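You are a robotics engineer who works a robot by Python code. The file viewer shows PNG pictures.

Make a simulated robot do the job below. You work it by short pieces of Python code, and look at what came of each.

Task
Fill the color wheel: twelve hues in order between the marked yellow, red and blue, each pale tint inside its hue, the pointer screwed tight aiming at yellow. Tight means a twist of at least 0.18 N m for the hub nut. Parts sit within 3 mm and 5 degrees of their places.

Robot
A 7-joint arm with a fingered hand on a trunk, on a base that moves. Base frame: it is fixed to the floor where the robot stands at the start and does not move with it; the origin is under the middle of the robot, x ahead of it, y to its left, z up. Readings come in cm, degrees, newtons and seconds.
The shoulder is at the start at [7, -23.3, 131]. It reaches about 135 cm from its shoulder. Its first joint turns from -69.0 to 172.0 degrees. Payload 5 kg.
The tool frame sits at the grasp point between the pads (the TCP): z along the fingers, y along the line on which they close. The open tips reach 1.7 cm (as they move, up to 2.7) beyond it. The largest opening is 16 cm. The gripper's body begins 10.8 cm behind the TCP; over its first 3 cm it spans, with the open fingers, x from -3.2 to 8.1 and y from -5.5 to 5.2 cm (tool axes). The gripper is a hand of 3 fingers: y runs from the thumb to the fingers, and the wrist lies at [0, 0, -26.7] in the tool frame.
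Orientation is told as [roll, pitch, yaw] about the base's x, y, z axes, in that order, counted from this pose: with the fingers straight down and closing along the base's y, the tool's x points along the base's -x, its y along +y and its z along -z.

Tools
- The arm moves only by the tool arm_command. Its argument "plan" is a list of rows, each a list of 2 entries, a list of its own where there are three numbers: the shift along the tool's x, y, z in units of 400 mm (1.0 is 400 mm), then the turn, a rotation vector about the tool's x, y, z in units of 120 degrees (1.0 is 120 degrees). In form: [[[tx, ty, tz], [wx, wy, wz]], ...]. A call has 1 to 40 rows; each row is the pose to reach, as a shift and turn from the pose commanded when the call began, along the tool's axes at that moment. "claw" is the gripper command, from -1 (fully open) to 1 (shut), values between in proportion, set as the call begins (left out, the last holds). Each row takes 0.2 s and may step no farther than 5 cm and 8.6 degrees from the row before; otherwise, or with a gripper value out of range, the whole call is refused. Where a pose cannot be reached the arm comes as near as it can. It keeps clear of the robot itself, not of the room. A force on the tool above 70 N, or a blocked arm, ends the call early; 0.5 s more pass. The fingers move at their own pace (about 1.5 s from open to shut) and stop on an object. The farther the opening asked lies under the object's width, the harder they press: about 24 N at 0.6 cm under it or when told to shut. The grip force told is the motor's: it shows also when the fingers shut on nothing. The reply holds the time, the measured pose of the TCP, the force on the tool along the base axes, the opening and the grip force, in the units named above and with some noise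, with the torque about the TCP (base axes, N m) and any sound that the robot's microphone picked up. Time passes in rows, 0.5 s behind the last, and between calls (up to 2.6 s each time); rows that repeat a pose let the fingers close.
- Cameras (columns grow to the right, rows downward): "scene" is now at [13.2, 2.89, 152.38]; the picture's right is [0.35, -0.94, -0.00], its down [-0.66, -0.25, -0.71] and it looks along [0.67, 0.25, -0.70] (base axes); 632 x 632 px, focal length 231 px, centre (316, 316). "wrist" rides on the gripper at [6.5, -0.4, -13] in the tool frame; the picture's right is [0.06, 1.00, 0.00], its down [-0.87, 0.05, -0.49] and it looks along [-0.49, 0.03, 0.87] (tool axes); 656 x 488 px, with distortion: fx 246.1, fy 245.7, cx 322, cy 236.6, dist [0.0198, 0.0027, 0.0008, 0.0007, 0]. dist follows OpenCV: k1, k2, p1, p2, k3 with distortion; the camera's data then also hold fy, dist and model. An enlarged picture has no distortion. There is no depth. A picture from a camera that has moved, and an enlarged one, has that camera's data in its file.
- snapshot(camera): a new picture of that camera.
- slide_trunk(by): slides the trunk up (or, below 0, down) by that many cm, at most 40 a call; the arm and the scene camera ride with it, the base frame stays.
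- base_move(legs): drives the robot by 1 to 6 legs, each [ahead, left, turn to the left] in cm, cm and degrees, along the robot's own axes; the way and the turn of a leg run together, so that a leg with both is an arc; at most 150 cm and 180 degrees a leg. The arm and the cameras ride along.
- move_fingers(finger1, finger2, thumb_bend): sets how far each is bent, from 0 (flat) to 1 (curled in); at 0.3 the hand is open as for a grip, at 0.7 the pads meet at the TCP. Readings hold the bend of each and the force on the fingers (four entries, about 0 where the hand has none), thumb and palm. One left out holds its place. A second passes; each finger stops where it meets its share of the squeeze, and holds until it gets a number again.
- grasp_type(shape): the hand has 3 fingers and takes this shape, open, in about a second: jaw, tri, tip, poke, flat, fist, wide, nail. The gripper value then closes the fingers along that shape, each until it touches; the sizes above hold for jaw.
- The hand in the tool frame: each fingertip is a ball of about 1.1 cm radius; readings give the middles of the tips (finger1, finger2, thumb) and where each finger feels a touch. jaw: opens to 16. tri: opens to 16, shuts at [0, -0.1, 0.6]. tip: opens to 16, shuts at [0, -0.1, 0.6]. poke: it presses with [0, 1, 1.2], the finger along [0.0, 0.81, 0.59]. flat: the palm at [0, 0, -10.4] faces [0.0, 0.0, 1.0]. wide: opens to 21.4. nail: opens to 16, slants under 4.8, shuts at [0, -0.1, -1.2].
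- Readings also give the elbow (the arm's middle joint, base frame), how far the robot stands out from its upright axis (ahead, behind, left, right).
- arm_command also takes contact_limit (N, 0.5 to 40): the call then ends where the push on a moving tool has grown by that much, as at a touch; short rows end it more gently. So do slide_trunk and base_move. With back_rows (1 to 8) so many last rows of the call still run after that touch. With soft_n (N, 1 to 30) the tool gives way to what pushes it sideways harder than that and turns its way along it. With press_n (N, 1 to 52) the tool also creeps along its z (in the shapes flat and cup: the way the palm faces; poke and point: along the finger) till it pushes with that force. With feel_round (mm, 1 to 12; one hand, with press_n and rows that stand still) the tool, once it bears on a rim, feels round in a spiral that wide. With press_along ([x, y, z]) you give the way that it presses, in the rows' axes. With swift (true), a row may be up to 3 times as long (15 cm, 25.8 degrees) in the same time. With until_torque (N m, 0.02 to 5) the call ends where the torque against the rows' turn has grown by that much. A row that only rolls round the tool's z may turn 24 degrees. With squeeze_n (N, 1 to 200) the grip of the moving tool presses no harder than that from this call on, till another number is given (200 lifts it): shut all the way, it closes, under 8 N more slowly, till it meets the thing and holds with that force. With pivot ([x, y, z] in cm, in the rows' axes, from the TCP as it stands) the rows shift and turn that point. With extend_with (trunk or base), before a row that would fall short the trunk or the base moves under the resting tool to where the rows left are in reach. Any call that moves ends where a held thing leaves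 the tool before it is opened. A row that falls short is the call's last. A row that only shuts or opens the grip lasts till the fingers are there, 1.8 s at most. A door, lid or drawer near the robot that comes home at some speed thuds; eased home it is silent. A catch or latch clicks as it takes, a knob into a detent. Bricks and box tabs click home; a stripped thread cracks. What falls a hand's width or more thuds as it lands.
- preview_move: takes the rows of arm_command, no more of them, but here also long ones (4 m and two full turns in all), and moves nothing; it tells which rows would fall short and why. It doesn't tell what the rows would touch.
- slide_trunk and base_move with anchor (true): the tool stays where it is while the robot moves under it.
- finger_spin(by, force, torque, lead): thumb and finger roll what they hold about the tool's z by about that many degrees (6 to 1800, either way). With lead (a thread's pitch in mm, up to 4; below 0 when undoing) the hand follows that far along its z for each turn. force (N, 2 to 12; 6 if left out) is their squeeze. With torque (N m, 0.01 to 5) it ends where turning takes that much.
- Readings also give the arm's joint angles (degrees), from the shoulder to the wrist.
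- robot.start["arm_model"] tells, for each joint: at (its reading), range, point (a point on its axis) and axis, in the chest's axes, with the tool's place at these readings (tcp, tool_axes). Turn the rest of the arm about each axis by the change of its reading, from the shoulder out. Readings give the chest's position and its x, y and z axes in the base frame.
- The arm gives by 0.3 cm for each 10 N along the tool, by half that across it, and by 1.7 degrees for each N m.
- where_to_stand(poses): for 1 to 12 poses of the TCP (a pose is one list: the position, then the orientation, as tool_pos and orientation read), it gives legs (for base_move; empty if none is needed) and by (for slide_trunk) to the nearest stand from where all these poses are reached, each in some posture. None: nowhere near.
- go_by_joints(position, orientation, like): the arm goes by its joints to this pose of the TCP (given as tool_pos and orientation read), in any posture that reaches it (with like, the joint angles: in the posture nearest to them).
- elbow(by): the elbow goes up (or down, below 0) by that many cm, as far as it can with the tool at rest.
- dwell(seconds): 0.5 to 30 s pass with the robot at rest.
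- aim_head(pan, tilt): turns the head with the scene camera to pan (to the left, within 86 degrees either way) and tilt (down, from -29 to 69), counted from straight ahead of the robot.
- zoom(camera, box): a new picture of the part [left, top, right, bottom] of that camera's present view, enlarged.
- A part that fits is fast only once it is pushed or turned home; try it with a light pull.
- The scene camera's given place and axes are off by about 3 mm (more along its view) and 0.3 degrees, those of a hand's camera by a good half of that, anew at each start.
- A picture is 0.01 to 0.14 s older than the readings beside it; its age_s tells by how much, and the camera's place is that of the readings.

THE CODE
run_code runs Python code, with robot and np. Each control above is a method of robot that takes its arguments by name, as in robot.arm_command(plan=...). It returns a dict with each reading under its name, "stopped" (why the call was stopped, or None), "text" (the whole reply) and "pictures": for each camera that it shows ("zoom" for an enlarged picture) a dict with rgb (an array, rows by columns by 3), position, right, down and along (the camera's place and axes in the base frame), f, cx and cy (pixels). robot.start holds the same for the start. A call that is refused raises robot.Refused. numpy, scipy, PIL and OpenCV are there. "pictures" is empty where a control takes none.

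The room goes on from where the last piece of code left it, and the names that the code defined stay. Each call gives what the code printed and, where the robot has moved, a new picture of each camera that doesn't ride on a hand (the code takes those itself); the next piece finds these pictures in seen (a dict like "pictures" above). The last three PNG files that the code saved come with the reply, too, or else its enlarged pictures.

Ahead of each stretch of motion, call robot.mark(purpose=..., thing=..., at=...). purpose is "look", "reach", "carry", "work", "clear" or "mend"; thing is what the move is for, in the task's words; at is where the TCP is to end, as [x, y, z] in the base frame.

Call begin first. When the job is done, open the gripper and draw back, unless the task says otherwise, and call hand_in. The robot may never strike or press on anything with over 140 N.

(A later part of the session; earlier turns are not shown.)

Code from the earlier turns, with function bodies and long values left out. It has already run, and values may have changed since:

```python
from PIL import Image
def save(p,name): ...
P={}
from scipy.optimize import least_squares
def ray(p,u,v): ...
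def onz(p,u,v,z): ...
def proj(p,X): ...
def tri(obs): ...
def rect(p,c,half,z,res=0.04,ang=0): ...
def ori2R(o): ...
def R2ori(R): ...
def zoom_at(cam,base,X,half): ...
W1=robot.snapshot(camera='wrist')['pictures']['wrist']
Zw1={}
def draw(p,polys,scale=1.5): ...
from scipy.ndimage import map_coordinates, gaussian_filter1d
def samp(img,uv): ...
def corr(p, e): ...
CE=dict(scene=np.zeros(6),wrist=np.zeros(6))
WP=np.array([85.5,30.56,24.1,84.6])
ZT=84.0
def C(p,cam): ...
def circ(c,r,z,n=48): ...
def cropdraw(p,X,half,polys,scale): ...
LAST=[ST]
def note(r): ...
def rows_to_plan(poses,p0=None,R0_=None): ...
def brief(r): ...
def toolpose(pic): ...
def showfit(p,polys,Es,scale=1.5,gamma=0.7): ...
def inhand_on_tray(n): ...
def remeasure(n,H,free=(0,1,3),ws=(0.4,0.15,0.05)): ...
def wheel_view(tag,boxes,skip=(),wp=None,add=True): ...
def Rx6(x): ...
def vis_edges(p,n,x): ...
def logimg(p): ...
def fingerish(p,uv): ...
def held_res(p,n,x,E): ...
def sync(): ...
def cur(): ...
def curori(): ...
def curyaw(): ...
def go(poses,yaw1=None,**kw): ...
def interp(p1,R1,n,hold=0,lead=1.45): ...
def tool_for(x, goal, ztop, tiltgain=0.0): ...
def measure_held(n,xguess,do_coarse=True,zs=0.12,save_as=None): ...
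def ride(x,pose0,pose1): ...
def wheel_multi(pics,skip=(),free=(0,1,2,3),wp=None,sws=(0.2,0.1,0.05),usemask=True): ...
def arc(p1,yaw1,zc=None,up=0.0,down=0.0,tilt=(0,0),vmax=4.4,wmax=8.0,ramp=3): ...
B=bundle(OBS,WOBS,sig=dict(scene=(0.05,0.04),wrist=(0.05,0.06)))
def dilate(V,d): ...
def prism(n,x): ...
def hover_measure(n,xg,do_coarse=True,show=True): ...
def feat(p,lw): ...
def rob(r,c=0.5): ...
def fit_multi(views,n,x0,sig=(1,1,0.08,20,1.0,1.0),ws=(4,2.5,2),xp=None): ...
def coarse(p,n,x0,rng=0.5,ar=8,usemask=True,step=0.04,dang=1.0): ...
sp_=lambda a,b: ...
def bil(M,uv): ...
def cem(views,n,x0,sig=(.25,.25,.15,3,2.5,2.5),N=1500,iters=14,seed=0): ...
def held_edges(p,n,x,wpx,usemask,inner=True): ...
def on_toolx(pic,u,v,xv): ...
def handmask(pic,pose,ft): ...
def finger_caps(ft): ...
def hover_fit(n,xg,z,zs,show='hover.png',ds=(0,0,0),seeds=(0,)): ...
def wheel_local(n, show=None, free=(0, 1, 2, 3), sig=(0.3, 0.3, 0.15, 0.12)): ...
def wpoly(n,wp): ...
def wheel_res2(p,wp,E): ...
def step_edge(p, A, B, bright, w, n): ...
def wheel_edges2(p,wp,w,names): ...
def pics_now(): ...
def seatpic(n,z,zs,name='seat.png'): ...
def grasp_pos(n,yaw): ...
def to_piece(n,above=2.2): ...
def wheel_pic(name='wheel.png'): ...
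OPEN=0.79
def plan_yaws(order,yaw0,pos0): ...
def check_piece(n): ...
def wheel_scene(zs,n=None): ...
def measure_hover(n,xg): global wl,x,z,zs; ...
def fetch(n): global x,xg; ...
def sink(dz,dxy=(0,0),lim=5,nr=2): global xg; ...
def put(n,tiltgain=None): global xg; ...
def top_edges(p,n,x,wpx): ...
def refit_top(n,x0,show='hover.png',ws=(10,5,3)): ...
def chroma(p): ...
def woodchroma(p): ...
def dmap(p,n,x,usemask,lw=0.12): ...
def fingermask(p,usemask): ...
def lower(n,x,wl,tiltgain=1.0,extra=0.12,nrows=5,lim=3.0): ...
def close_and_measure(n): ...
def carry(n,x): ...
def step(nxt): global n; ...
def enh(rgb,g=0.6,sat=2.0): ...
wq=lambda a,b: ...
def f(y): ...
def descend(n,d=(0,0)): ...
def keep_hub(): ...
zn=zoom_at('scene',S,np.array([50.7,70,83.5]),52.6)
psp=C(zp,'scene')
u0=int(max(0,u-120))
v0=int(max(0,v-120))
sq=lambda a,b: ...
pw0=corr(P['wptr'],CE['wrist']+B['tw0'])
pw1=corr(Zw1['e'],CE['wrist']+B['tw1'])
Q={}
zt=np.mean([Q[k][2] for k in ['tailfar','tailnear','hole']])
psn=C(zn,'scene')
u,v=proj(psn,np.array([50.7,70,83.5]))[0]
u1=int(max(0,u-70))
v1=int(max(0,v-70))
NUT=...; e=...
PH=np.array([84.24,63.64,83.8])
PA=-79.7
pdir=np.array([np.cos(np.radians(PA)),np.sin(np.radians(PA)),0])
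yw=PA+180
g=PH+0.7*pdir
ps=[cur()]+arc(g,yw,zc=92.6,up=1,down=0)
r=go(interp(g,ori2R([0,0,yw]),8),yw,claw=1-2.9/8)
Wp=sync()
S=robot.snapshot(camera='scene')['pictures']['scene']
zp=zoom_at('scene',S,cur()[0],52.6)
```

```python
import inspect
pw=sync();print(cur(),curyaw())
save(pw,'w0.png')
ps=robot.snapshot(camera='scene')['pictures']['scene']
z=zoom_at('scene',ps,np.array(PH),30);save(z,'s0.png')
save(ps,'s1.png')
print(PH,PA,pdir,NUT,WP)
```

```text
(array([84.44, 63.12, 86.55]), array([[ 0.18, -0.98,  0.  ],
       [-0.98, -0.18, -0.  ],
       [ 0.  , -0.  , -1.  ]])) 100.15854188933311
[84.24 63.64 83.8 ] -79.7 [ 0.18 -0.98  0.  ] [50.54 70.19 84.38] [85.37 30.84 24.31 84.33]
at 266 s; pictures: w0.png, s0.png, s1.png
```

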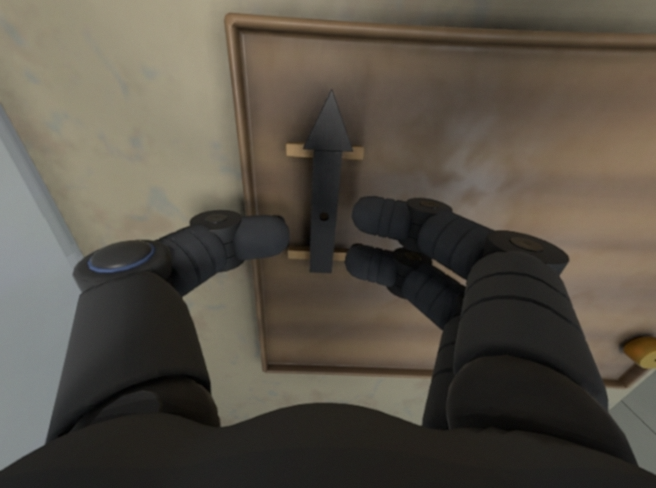

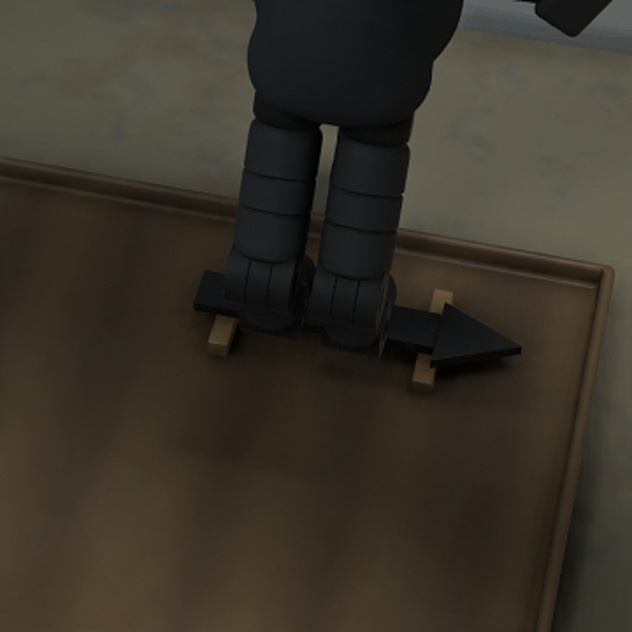

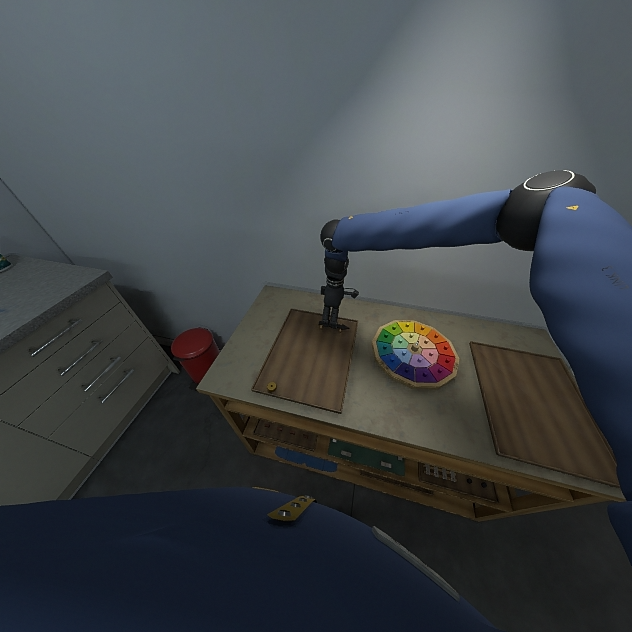

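```python
r=robot.zoom(camera='wrist',box=[180,130,460,338]);zp=r['pictures']['zoom']
q=dict(zp);q['rgb']=(255*(zp['rgb']/255.)**0.6).astype(np.uint8);save(q,'w1.png')
pc=C(pw,'wrist');p,R=cur()
for nm,(u,v,z) in dict(hole=(324,216,83.8),rim_in=(257,216,82.64),rim_top=(249,216,83.65),tip=(331.5,90,83.8),tailL=(310,272,83.8),tailR=(331,272,83.8)).items():
    X=onz(pc,u,v,z);print(nm,X,R.T@(X-p))
print(zp['f'],zp['cx'],zp['cy'],zp['rgb'].shape)
```

```text
hole [84.1  63.63 83.8 ] [-0.56  0.25  2.75]
rim_in [88.9  65.34 82.64] [-1.4  -4.78  3.91]
rim_top [89.28 64.96 83.65] [-0.96 -5.08  2.9 ]
tip [85.54 56.13 83.8 ] [7.07 0.15 2.76]
tailL [84.01 68.69 83.8 ] [-5.56 -0.55  2.74]
tailR [82.36 68.29 83.8 ] [-5.46  1.14  2.74]
579.5 332.9 250.6 (489, 656, 3)
at 266 s; pictures: w1.png
```

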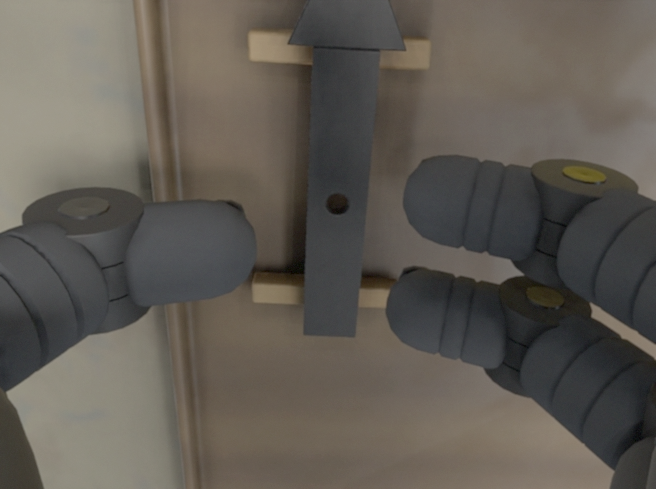

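```python
p,R=cur()
tgt=p+R@np.array([0.12,0.30,0]);tgt[2]=83.05
Rg=ori2R([0,0,100.6])
robot.mark(purpose='reach',thing='pointer',at=[float(tgt[0]),float(tgt[1]),82.7])
r=go(interp(tgt,Rg,5))
print(r['fingertips'])
r=note(robot.arm_command(plan=[[[0,0,0],[0,0,0]]]*3,press_n=3));brief(r);print(r['fingertips'])
pw=sync()
r=robot.zoom(camera='wrist',box=[180,130,460,338]);zp=r['pictures']['zoom']
q=dict(zp);q['rgb']=(255*(zp['rgb']/255.)**0.6).astype(np.uint8);save(q,'w1.png')
```

```text
t 267.4 pos [84.11, 63.0, 82.94] ori [-0.1, 0.1, 100.6] F [0.0, 0.5, -0.5] M [-0.02, -0.01, 0.02] gap 2.94 grip 0.1 ff [0.0, 0.0, 0.1, 0.0, 0.0, 0.0] q [95.7, -2.0, -115.1, 80.8, -65.8, 9.2, -12.4] stop None
    ["joints allow a turn about the tool's z of: [190.0, -180.0]"]
    err [-0.1  -0.08 -0.04] [-0.07  0.03  0.05] cam-read [-0.04 -0.13  0.07]
[[1.56, 2.41, -1.16], [-1.48, 2.49, -1.2], [0.02, -2.72, -1.28]]
t 268.2 pos [84.0, 63.0, 82.69] ori [-0.1, 0.1, 100.6] F [-0.1, 0.9, 0.4] M [0.01, -0.01, 0.0] gap 2.94 grip 0.1 ff [0.0, 0.1, 0.0, 0.0, 0.5, 0.0] q [95.5, -2.0, -115.2, 80.7, -65.7, 9.1, -12.4] stop None
    ['mean force: [0.05, 0.35, 0.1]', 'touch: [-, -, [-0.05, -5.44, -0.7]]', "joints allow a turn about the tool's z of: [190.0, -180.0]"]
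[[1.56, 2.41, -1.16], [-1.48, 2.49, -1.2], [0.02, -2.72, -1.28]]
at 268 s; pictures: scene, w1.png
```

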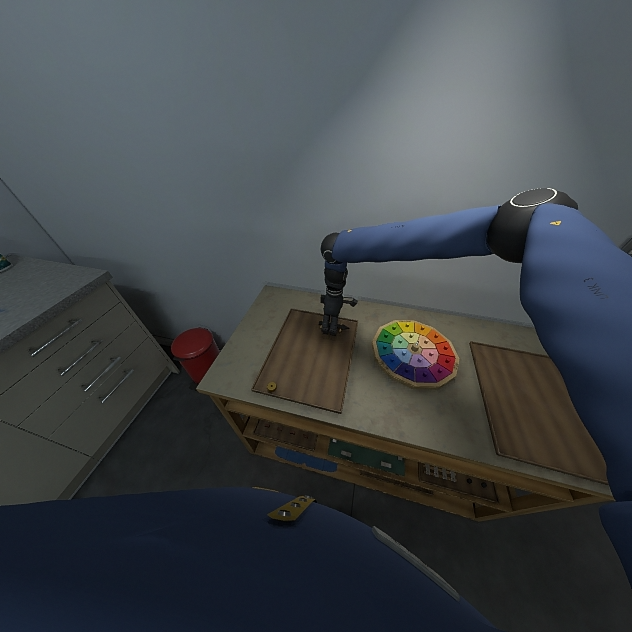

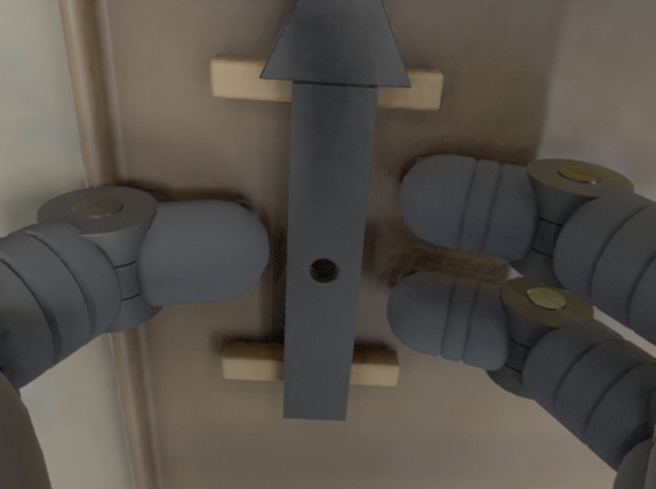

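```python
robot.mark(purpose='reach',thing='pointer',at=[83.95,63.0,82.5])
r=note(robot.arm_command(plan=[[[0,0.05/40,0],[0,0,0]]]+[[[0,0.1/40,0],[0,0,0]]]*5,press_n=3,claw=1-2.3/8,squeeze_n=6));brief(r);print(r['fingertips'])
pw=sync()
r=robot.zoom(camera='wrist',box=[180,130,460,338]);zp=r['pictures']['zoom']
q=dict(zp);q['rgb']=(255*(zp['rgb']/255.)**0.6).astype(np.uint8);save(q,'w1.png')
```

```text
t 270.2 pos [83.88, 62.85, 82.43] ori [-0.2, 0.0, 100.5] F [-1.0, -0.6, 2.7] M [0.03, -0.14, 0.01] gap 2.29 grip 0.1 ff [0.0, 0.0, 0.1, 0.1, 2.8, 0.1] q [95.3, -2.0, -115.3, 81.0, -65.5, 8.6, -12.3] stop None
    ['mean force: [-1.07, -0.15, 2.32]', 'touch: [-, -, [-0.03, -5.5, -0.85]]', "joints allow a turn about the tool's z of: [190.0, -180.0]"]
[[1.56, 2.21, -1.2], [-1.53, 2.25, -1.28], [0.01, -2.31, -1.29]]
at 270 s; pictures: scene, w1.png
```

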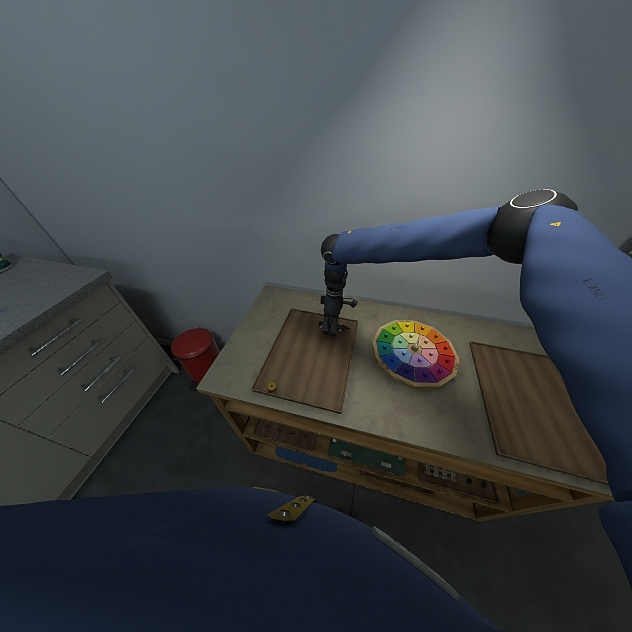

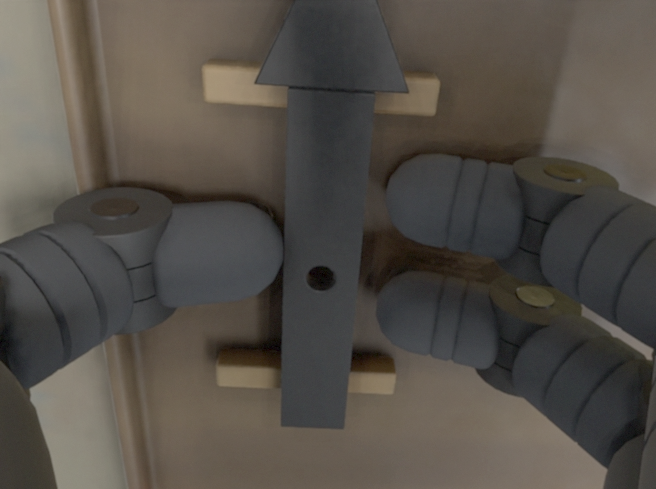

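```python
r=note(robot.arm_command(plan=[[[0,0.05/40,0],[0,0,0]]]*4,press_n=3,claw=1,squeeze_n=6));brief(r);print(r['fingertips'])
pw=sync()
r=robot.zoom(camera='wrist',box=[180,130,460,338]);zp=r['pictures']['zoom']
q=dict(zp);q['rgb']=(255*(zp['rgb']/255.)**0.6).astype(np.uint8);save(q,'w1.png')
```

```text
t 272.2 pos [83.88, 62.79, 82.33] ori [0.1, -0.1, 100.6] F [-0.6, -0.4, 3.5] M [0.0, 0.02, -0.01] gap 1.55 grip 6.4 ff [4.1, 2.7, 0.1, 0.0, 5.6, 0.0] q [95.2, -2.0, -115.3, 80.7, -65.6, 8.9, -12.5] stop None
    ['mean force: [-1.24, -0.44, 3.44]', 'touch: [[1.53, 1.28, -0.75], [-1.43, 1.05, -1.07], [-0.03, -1.11, -1.11]]', "joints allow a turn about the tool's z of: [190.0, -180.0]"]
[[1.52, 1.73, -1.19], [-1.43, 1.82, -1.29], [0.02, -1.91, -1.43]]
at 272 s; pictures: scene, w1.png
```

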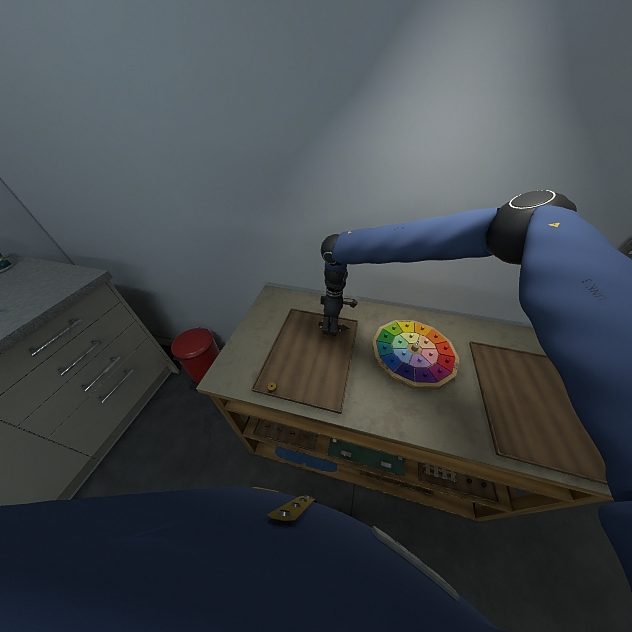

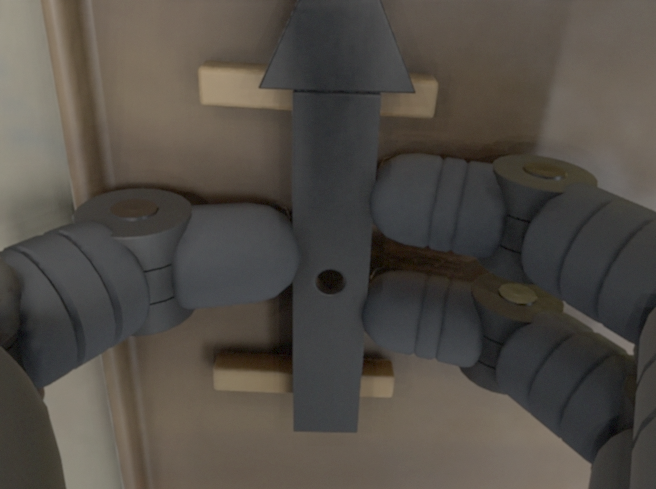

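```python
ZG=r0z=LAST[0]['tool_pos'][2]
pgrab=zp
robot.mark(purpose='carry',thing='pointer',at=[86.0,31.1,89.7])
p,R=cur()
r=go([(p+np.array([0,0,dz]),R) for dz in (0.5,1.2,2.0,2.8,3.6)]);print(r['fingertips'])
r=robot.zoom(camera='wrist',box=[180,130,460,338]);zp=r['pictures']['zoom']
q=dict(zp);q['rgb']=(255*(zp['rgb']/255.)**0.6).astype(np.uint8);save(q,'w1.png')
pw=sync();save(pw,'w0.png')
```

```text
t 273.6 pos [83.95, 62.84, 85.91] ori [-0.1, -0.1, 100.6] F [-1.5, 0.0, -0.3] M [-0.02, -0.01, 0.0] gap 1.49 grip 6.2 ff [2.4, 2.2, 0.0, 0.0, 4.5, 0.0] q [97.4, -1.3, -113.6, 82.2, -67.3, 10.1, -11.9] stop None
    ['touch: [[1.55, 0.79, -1.14], [-1.5, 0.89, -1.26], [0.0, -0.88, -1.4]]', "joints allow a turn about the tool's z of: [190.0, -180.0]"]
    err [ 0.23 -0.08  0.08] [ 0.   -0.15  0.04] cam-read [ 0.18 -0.04  0.11]
[[1.52, 1.73, -1.19], [-1.43, 1.82, -1.29], [0.02, -1.93, -1.27]]
at 274 s; pictures: scene, w1.png, w0.png
```

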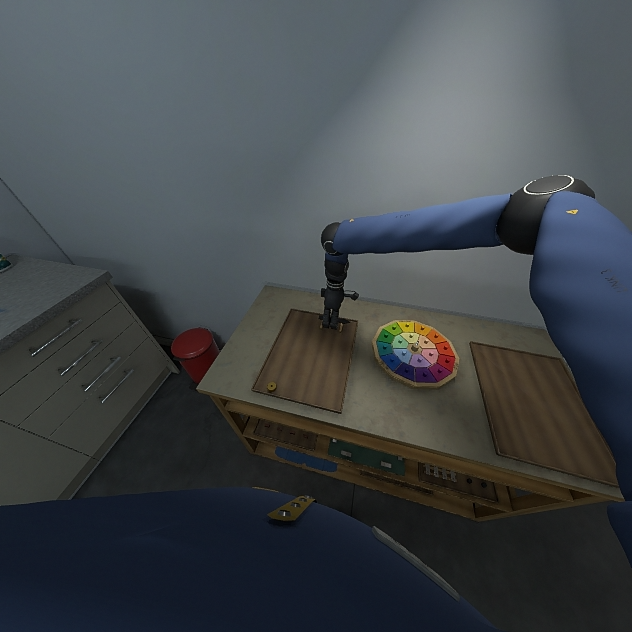

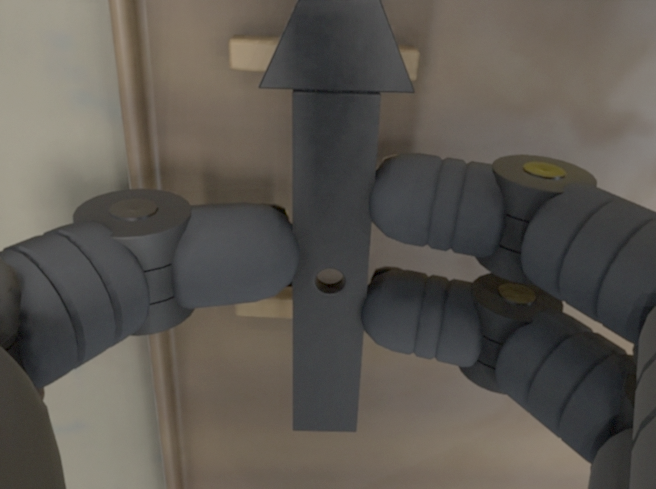

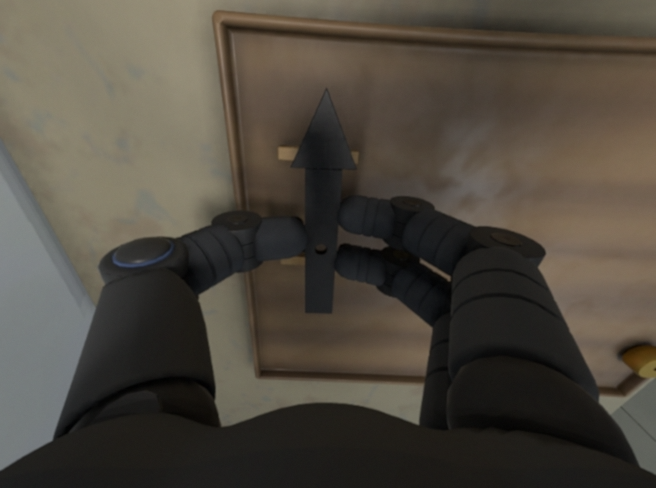

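```python
r=robot.zoom(camera='wrist',box=[321-54.7,248-40.7,321+54.7,248+40.7]);zh=r['pictures']['zoom']
q=dict(zh);q['rgb']=np.clip(255*(zh['rgb']/255.*1.8)**0.6,0,255).astype(np.uint8);save(q,'w1.png')
def intool(pic,u,v,zt):
    p,R=toolpose(pic);pc=C(pic,'wrist');o,d=ray(pc,u,v);o=R.T@(o-p);d=R.T@d
    return o+d*(zt-o[2])/d[2]
for nm,(u,v) in dict(hole=(330,281),tl=(293.5,430.5),tr=(356.5,431.5),hl=(260,87),hr=(414,92.5),sl=(293.5,91),sr=(380.5,93)).items(): print(nm,intool(zp,u,v,-1.4))
print(intool(pw,326,87.5,-1.4))
print(CE)
```

```text
hole [-0.76  0.04 -1.4 ]
tl [-5.78 -0.69 -1.4 ]
tr [-5.71  1.08 -1.4 ]
hl [ 3.75 -1.64 -1.4 ]
hr [ 3.83  1.46 -1.4 ]
sl [ 3.71 -0.97 -1.4 ]
sr [ 3.78  0.79 -1.4 ]
[ 7.04 -0.22 -1.4 ]
{'scene': array([-0.08, -0.05,  0.3 , -0.21, -0.13, -0.12]), 'wrist': array([ 0.04, -0.07, -0.2 ,  0.21,  0.14,  0.01])}
at 274 s; pictures: w1.png
```

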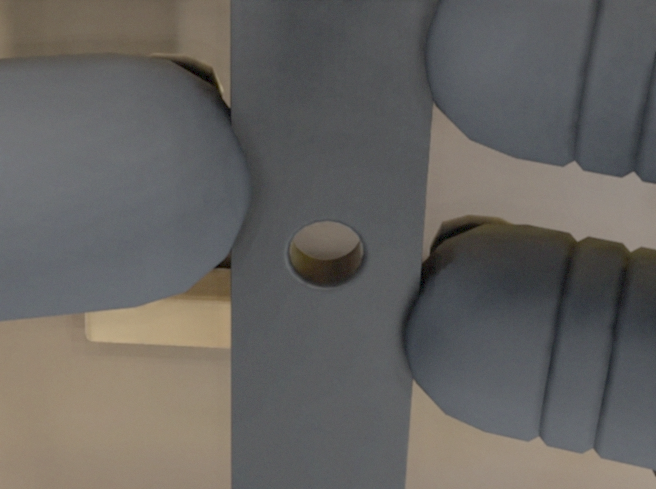

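```python
HT=np.array([-0.76,0.04,-1.4]);YP=203.3
Rg=ori2R([0,0,YP]);tgt=np.r_[WP[:2],0]-Rg@HT;tgt[2]=89.5
print(tgt)
robot.mark(purpose='carry',thing='pointer',at=[float(x) for x in tgt])
path=arc(tgt,YP,zc=92,up=0,down=1)
for pp,RR in path: print(pp,R2ori(RR))
pv=robot.preview_move(plan=rows_to_plan(path));print(pv['text'] if isinstance(pv,dict) else pv)
```

```text
[86.05 31.18 89.5 ]
[84.13 62.76 86.54] [ -0.17   0.04 100.92]
[84.16 62.32 87.86] [ -0.17   0.03 102.35]
[84.24 60.91 89.58] [ -0.16   0.03 106.92]
[84.36 58.98 90.81] [ -0.15   0.03 113.19]
[84.49 56.86 91.56] [ -0.14   0.03 120.04]
[84.63 54.61 91.94] [ -0.13   0.03 127.34]
[84.77 52.24 92.  ] [ -0.12   0.02 135.01]
[84.92 49.85 92.  ] [ -0.1    0.02 142.76]
[85.06 47.46 92.  ] [ -0.09   0.02 150.52]
[85.21 45.07 92.  ] [ -0.08   0.02 158.27]
[85.35 42.68 92.  ] [ -0.06   0.01 166.02]
[85.5  40.29 92.  ] [ -0.05   0.01 173.77]
[85.64 37.9  92.  ] [  -0.04    0.01 -178.48]
[85.79 35.51 91.99] [  -0.02    0.   -170.75]
[85.93 33.2  91.77] [  -0.01    0.   -163.26]
[86.03 31.45 91.13] [  -0.      0.   -157.57]
[86.05 31.18 89.93] [   0.     0.  -156.7]
[86.05 31.18 89.5 ] [   0.     0.  -156.7]
every row is in reach
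fingertips at the last pose, as now bent (base frame): [[87.8, 30.3, 90.4], [85.1, 29.0, 90.5], [85.0, 33.0, 90.6]]
at 274 s; pictures: scene
```

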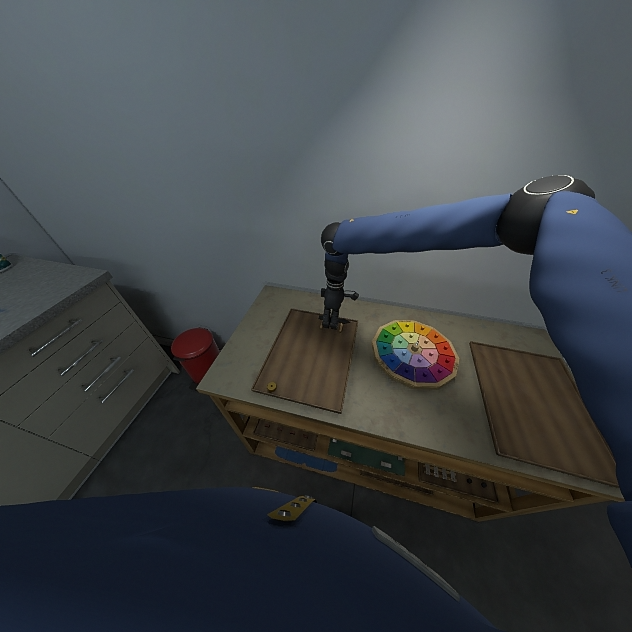

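```python
r=go(path,YP);print(r['fingertips'])
pw=sync();save(pw,'w0.png')
r=robot.zoom(camera='wrist',box=[321-54.7,230-40.7,321+54.7,230+40.7]);zh=r['pictures']['zoom']
q=dict(zh);q['rgb']=np.clip(255*(zh['rgb']/255.*1.2)**0.6,0,255).astype(np.uint8);save(q,'w1.png')
ps=robot.snapshot(camera='scene')['pictures']['scene']
zs=zoom_at('scene',ps,np.r_[WP[:2],89],22);q=dict(zs);q['rgb']=np.clip(255*(zs['rgb']/255.*1.2)**0.6,0,255).astype(np.uint8);save(q,'s0.png')
```

```text
t 278.1 pos [85.92, 31.22, 89.33] ori [-0.2, -0.3, -156.9] F [0.0, 0.5, 0.5] M [-0.02, 0.0, -0.03] gap 1.48 grip 6.1 ff [2.4, 2.1, 0.0, 0.0, 4.4, 0.1] q [109.2, 25.3, -127.1, 104.1, -58.5, 10.2, -122.5] stop None
    ['touch: [[1.46, 0.83, -1.2], [-1.54, 0.87, -1.26], [0.0, -0.86, -1.32]]', "joints allow a turn about the tool's z of: [300.0, -50.0]"]
    err [-0.05  0.13  0.04] [ 0.12  0.24 -0.24] cam-read [0.08 0.08 0.21]
[[1.52, 1.73, -1.19], [-1.43, 1.82, -1.29], [0.02, -1.93, -1.27]]
at 278 s; pictures: scene, w0.png, w1.png, s0.png
```

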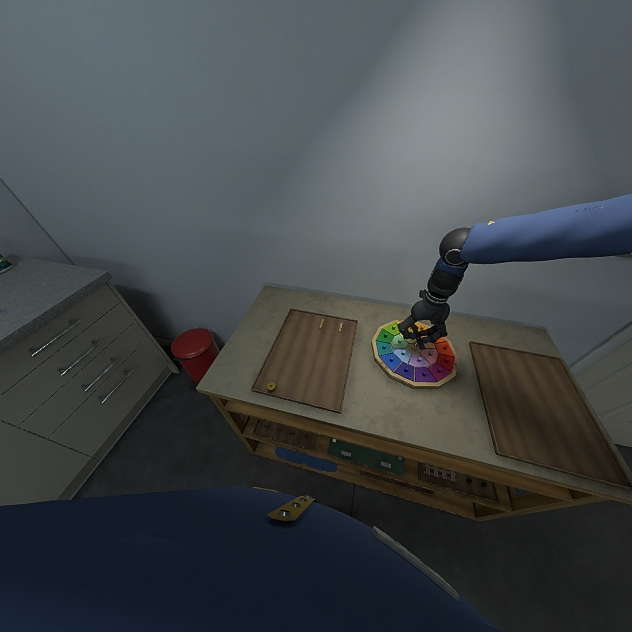

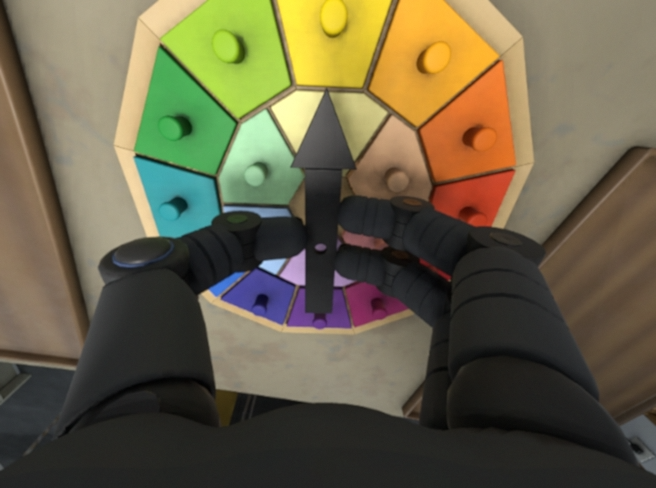

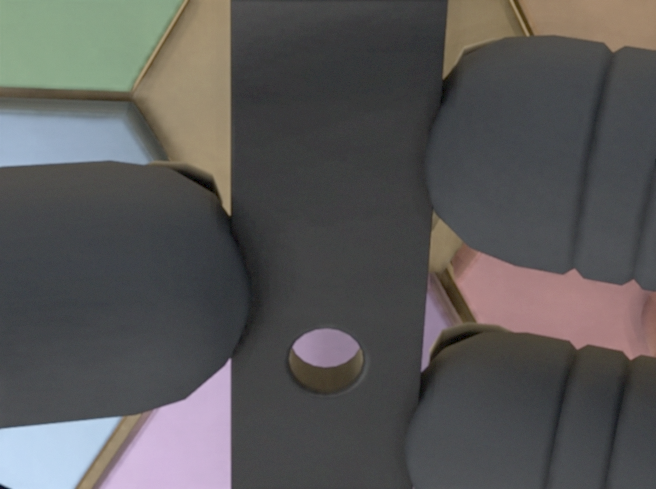

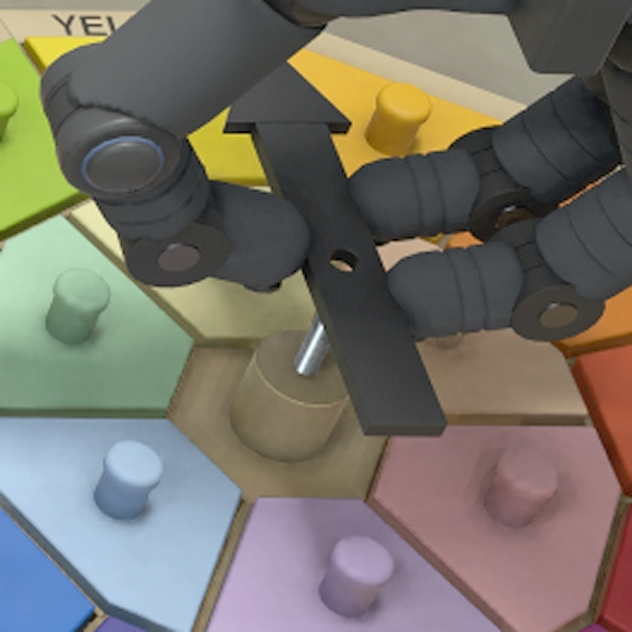

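```python
def fitcircle(pc,c,r,z,w=0.12,angs=None,free=(0,1),mode='max',n=72,minstep=1.5,show=None,sig=0.7,it=3):
    # fit horizontal circle by radial edge search; returns x=[cx,cy,z,r]
    x=np.array([c[0],c[1],z,r],float)
    A=np.radians(np.arange(0,360,360/n) if angs is None else np.array(angs))
    for k in range(it):
        ww=w*(1,0.6,0.4,0.4)[k]
        s=np.linspace(-ww*1.8,ww*1.8,61);pts=[]
        for a in A:
            d=np.array([np.cos(a),np.sin(a),0]);t=np.array([-d[1],d[0],0])
            P=np.array([x[0],x[1],x[2]])+(x[3]+s)[:,None]*d
            uv=np.stack([proj(pc,P+t*o*x[3]*0.05) for o in (-1,0,1)],1)
            pr=samp(pc['rgb'],uv).mean(1)
            px=np.linalg.norm(uv[-1,1]-uv[0,1])/60
            g=np.linalg.norm(gaussian_filter1d(pr,max(0.6,1.0/px),axis=0,order=1),axis=1)/px
            ok=abs(s)<=ww;j=np.argmax(g*ok)
            if g[j]>minstep and ok[j-1] and ok[j+1]: pts.append(uv[j,1])
        pts=np.array(pts)
        def res(y):
            xx=x.copy();xx[list(free)]=y
            Q=np.array([onz(pc,u,v,xx[2]) for u,v in pts]);return (np.linalg.norm(Q[:,:2]-xx[:2],axis=1)-xx[3])
        sol=least_squares(res,x[list(free)],loss='soft_l1',f_scale=0.01);x[list(free)]=sol.x
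    return x,pts,float(np.median(abs(sol.fun)))
zs=zoom_at('scene',ps,np.r_[WP[:2],89],52.6);sc=C(zs,'scene')
p,R=cur();print('hole by wrist pose',p+R@HT, 'by reading',np.array(LAST[0]['tool_pos'])+ori2R(LAST[0]['orientation'])@HT)
zs2=zoom_at('scene',ps,np.r_[WP[:2],89],22);sc2=C(zs2,'scene')
h0=onz(sc2,343,260,90.85);print(h0)
xh,ph,m=fitcircle(sc2,h0,0.36,90.85,w=0.1,free=(0,1,3),minstep=0.5);print('hole scene',xh,m,len(ph))
xb,pb,m=fitcircle(sc2,WP[:2],1.2,86.63,w=0.15,angs=np.arange(60,250,5),free=(0,1,3),minstep=0.5);print('hub scene',xb,m,len(pb))
q=dict(sc2);q['rgb']=np.clip(255*(sc2['rgb']/255.*1.2)**0.6,0,255).astype(np.uint8)
im=draw(q,[circ(xh,xh[3],xh[2]),circ(xb,xb[3],xb[2]),circ(xb,.3,xb[2]),circ(xb,.3,88.78),np.array([[xb[0],xb[1],86.63],[xb[0],xb[1],92]])],1.5)
Image.fromarray(im).save('s0.png')
w=wheel_local(None,show='w1.png')
ws=wheel_scene(zs)
```

```text
hole by wrist pose [85.32 30.97 90.94] by reading [85.25 30.88 90.73]
[85.31 31.14 90.85]
hole scene [85.32 31.12 90.85  0.34] 0.008736147050194681 70
hub scene [85.51 30.83 86.63  1.2 ] 0.005567833724064664 34
wheel here [85.35 30.72 24.35 84.5 ] d [-0.02 -0.12  0.04  0.18] sd [0.01 0.01 0.09 0.01] n 102 med 0.08
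wheel in scene [85.36 30.84 24.35 84.33] 130 0.07
at 278 s; pictures: s0.png, w1.png
```

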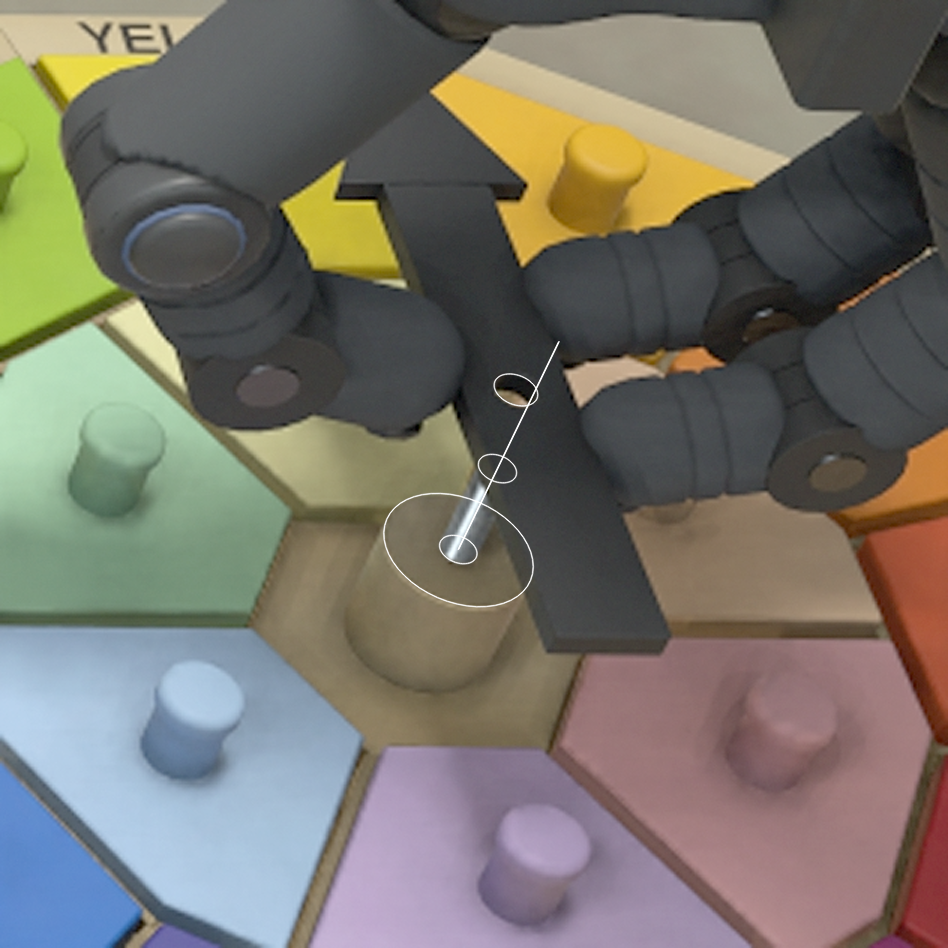

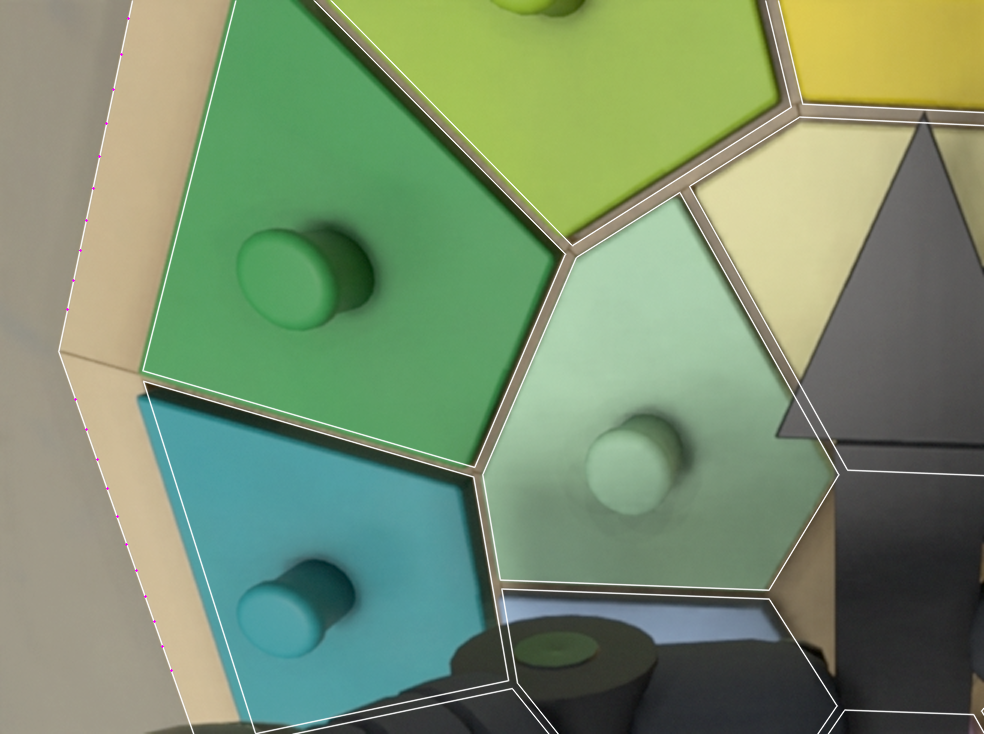

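```python
sync();p,R=cur()
d=np.array([0.0,-0.26,-1.1])
robot.mark(purpose='carry',thing='pointer',at=[85.95,30.95,85.9])
r0=dict(LAST[0])
r=go(interp(p+d,ori2R([0,0,YP]),3));print(np.array(r['tool_pos'])-r0['tool_pos'])
def meas_hole(zg):
    pw=sync();p,R=cur()
    r=robot.zoom(camera='wrist',box=[321-54.7,240-40.7,321+54.7,240+40.7]);zh=r['pictures']['zoom']
    q=dict(zh);q['rgb']=np.clip(255*(zh['rgb']/255.*1.2)**0.6,0,255).astype(np.uint8);save(q,'w1.png')
    w=wheel_local(None)
    pc=C(zh,'wrist');h=p+R@HT
    xw,_,m=fitcircle(pc,h,0.35,h[2],w=0.08,free=(0,1,3),minstep=0.3)
    zrel=h[2]-w[3]+WP[3]
    print('wrist: hole',xw,m,'offset',xw[:2]-w[:2],'hole top z',zrel,'in tool',R.T@(xw[:3]-p))
    ps=robot.snapshot(camera='scene')['pictures']['scene']
    zs=zoom_at('scene',ps,np.r_[WP[:2],88],52.6);ws=wheel_scene(zs)
    zs2=zoom_at('scene',ps,np.r_[WP[:2],88.5],22);sc2=C(zs2,'scene')
    xh,ph,m=fitcircle(sc2,ws[:2]+xw[:2]-w[:2],0.35,zrel,w=0.14,free=(0,1,3),minstep=0.4)
    print('scene: hole',xh,m,'offset',xh[:2]-ws[:2])
    q=dict(sc2);q['rgb']=np.clip(255*(sc2['rgb']/255.*1.2)**0.6,0,255).astype(np.uint8)
    im=draw(q,[circ(xh,xh[3],xh[2]),circ(ws,1.2,86.75),circ(ws,.3,86.75),circ(ws,.3,88.85)],1.5)
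    Image.fromarray(im).save('s0.png')
    return xw[:2]-w[:2],xh[:2]-ws[:2],zrel,zh,sc2
o1,o2,zr,zh,sc2=meas_hole(0)
```

```text
t 279.2 pos [85.81, 30.94, 88.24] ori [-0.2, -0.3, -156.9] F [0.0, -0.1, -0.2] M [0.0, -0.01, 0.0] gap 1.48 grip 6.2 ff [2.5, 2.2, 0.0, 0.0, 4.5, 0.0] q [108.4, 25.4, -127.4, 104.0, -58.1, 9.4, -122.7] stop None
    ['touch: [[1.48, 0.8, -1.19], [-1.49, 0.91, -1.13], [-0.01, -0.9, -1.3]]', "joints allow a turn about the tool's z of: [300.0, -50.0]"]
    err [-0.03  0.01 -0.11] [ 0.07  0.24 -0.27] cam-read [0.15 0.12 0.09]
[-0.11 -0.28 -1.09]
wheel here [85.4  30.73 24.32 84.41] d [ 0.03 -0.11  0.01  0.08] sd [0.01 0.01 0.09 0.01] n 99 med 0.08
wrist: hole [85.28 30.72 89.73  0.36] 0.006237431405553051 offset [-0.12 -0.01] hole top z 89.65379045913738 in tool [-0.77  0.03 -1.4 ]
wheel in scene [85.37 30.85 24.37 84.33] 129 0.07
scene: hole [85.32 30.84 89.65  0.32] 0.015761319136843865 offset [-0.05 -0.01]
at 279 s; pictures: scene, w1.png, s0.png
```

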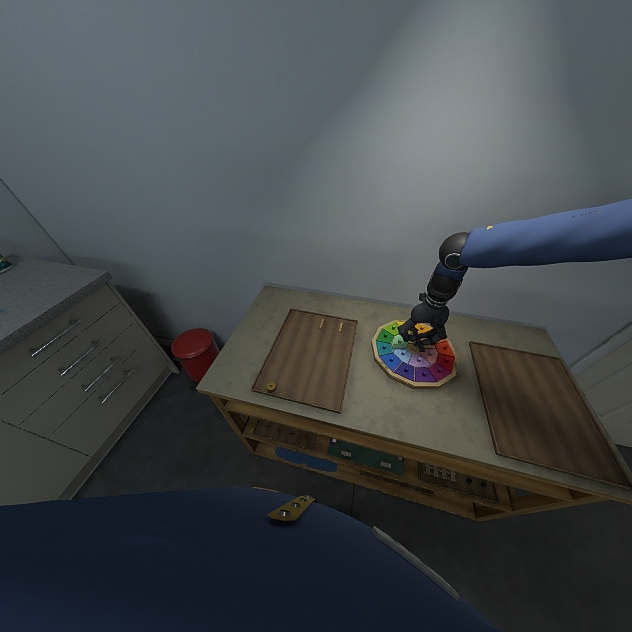

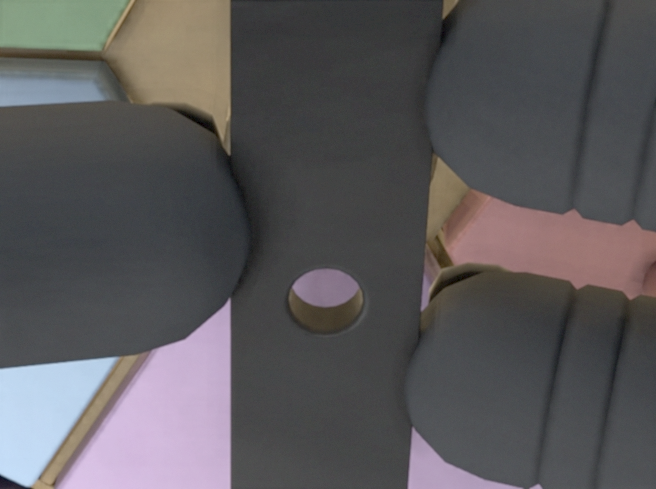

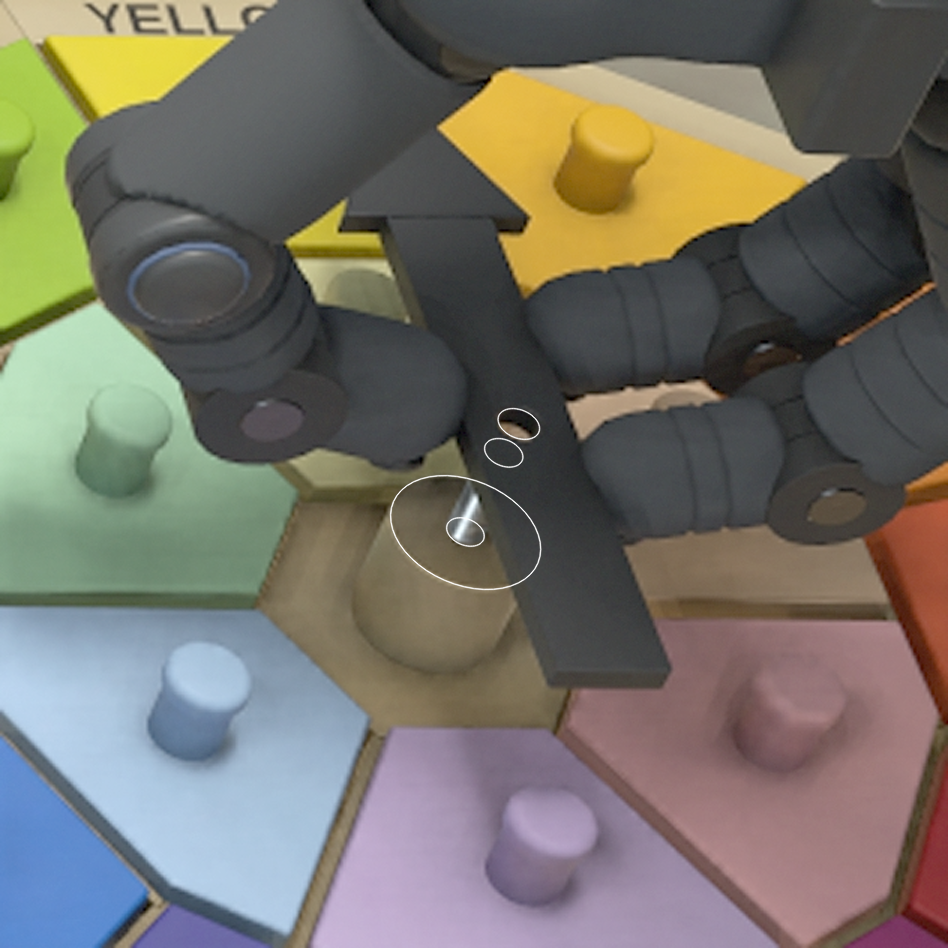

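```python
sync();p,R=cur();r0=dict(LAST[0])
robot.mark(purpose='carry',thing='pointer',at=[85.95,30.95,85.9])
poses=[(p+np.array([0.13*min(1,(i+1)/1),0.01,-dz]),R) for i,dz in enumerate((0.12,0.35,0.6,0.9,1.3,1.7,2.05,2.3))]
r=go(poses,contact_limit=2.5);print(np.array(r['tool_pos'])-r0['tool_pos']);print(r['fingertips'])
def look2(X=None):
    r=robot.zoom(camera='wrist',box=[321-82,235-61,321+82,235+61]);zh=r['pictures']['zoom']
    q=dict(zh);q['rgb']=np.clip(255*(zh['rgb']/255.*1.2)**0.6,0,255).astype(np.uint8);save(q,'w1.png')
    ps=robot.snapshot(camera='scene')['pictures']['scene']
    zs2=zoom_at('scene',ps,np.r_[WP[:2],87.5] if X is None else X,22)
    q=dict(zs2);q['rgb']=np.clip(255*(zs2['rgb']/255.*1.2)**0.6,0,255).astype(np.uint8);save(q,'s0.png')
    return zh,zs2
zh,zs2=look2()
```

```text
t 281.2 pos [86.0, 30.97, 86.55] ori [-0.2, -0.3, -156.9] F [0.5, -0.4, 0.6] M [-0.01, 0.02, -0.04] gap 1.49 grip 6.4 ff [2.5, 2.2, 0.0, 0.0, 4.8, 0.0] q [107.0, 25.2, -127.7, 103.2, -57.5, 8.5, -123.1] stop stopped in row 8: the force on the tool changed by as much as was asked; the commanded pose now lies on the row's line, as far along as the tool got
    ['touch: [[1.48, 0.7, -1.22], [-1.47, 0.85, -1.15], [0.04, -0.93, -1.33]]', "joints allow a turn about the tool's z of: [300.0, -50.0]", "stopped in row 8: the force on the tool changed by as much as was asked; the commanded pose now lies on the row's line, as far along as the tool got"]
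    err [-0.07  0.02  0.45] [ 0.02 -0.    0.08] cam-read [ 0.03  0.11 -0.07]
[ 0.19  0.03 -1.69]
[[1.52, 1.73, -1.19], [-1.43, 1.82, -1.29], [0.02, -1.93, -1.27]]
at 281 s; pictures: scene, w1.png, s0.png
```

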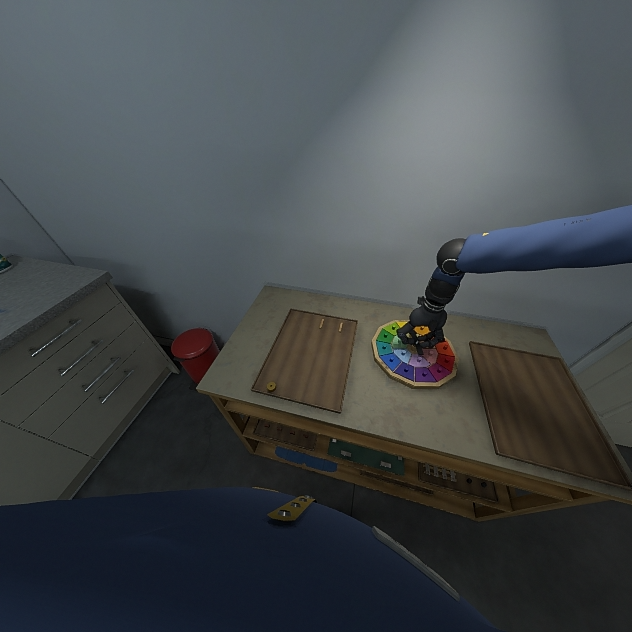

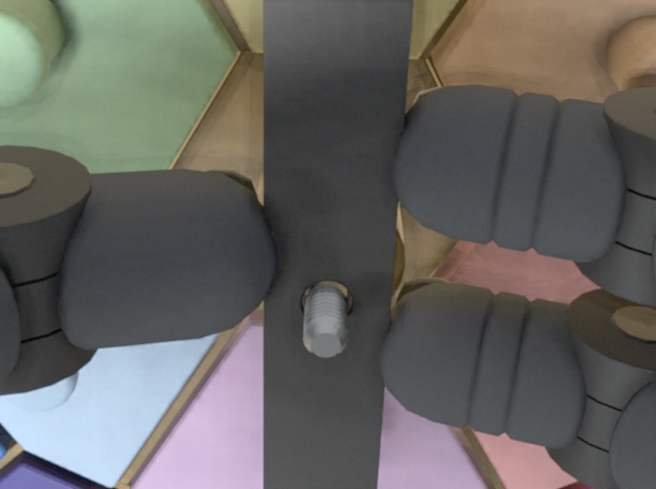

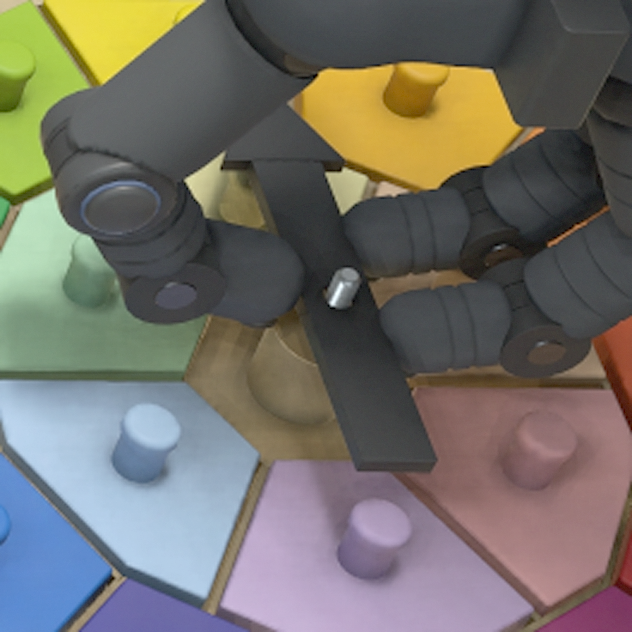

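```python
r0=dict(LAST[0])
r=note(robot.arm_command(plan=[[[0,0,0],[0,0,0]]]*6,press_n=2.5));brief(r);print(np.array(r['tool_pos'])-r0['tool_pos']);print(r['fingertips'])
sync()
zh,zs2=look2()
```

```text
t 282.7 pos [86.0, 31.01, 86.51] ori [-0.2, -0.3, -156.9] F [-0.9, -0.2, 3.1] M [-0.01, 0.04, -0.01] gap 1.51 grip 6.3 ff [2.5, 3.7, 0.1, 0.0, 7.3, 0.0] q [107.0, 25.1, -127.6, 103.1, -57.5, 8.5, -123.1] stop None
    ['mean force: [0.22, -0.03, 2.09]', 'touch: [[1.47, 0.77, -1.18], [-1.44, 1.01, -0.9], [-0.13, -0.95, -0.98]]', "joints allow a turn about the tool's z of: [300.0, -50.0]"]
[ 0.    0.04 -0.04]
[[1.52, 1.73, -1.19], [-1.43, 1.82, -1.29], [0.01, -1.87, -1.44]]
at 283 s; pictures: scene, w1.png, s0.png
```

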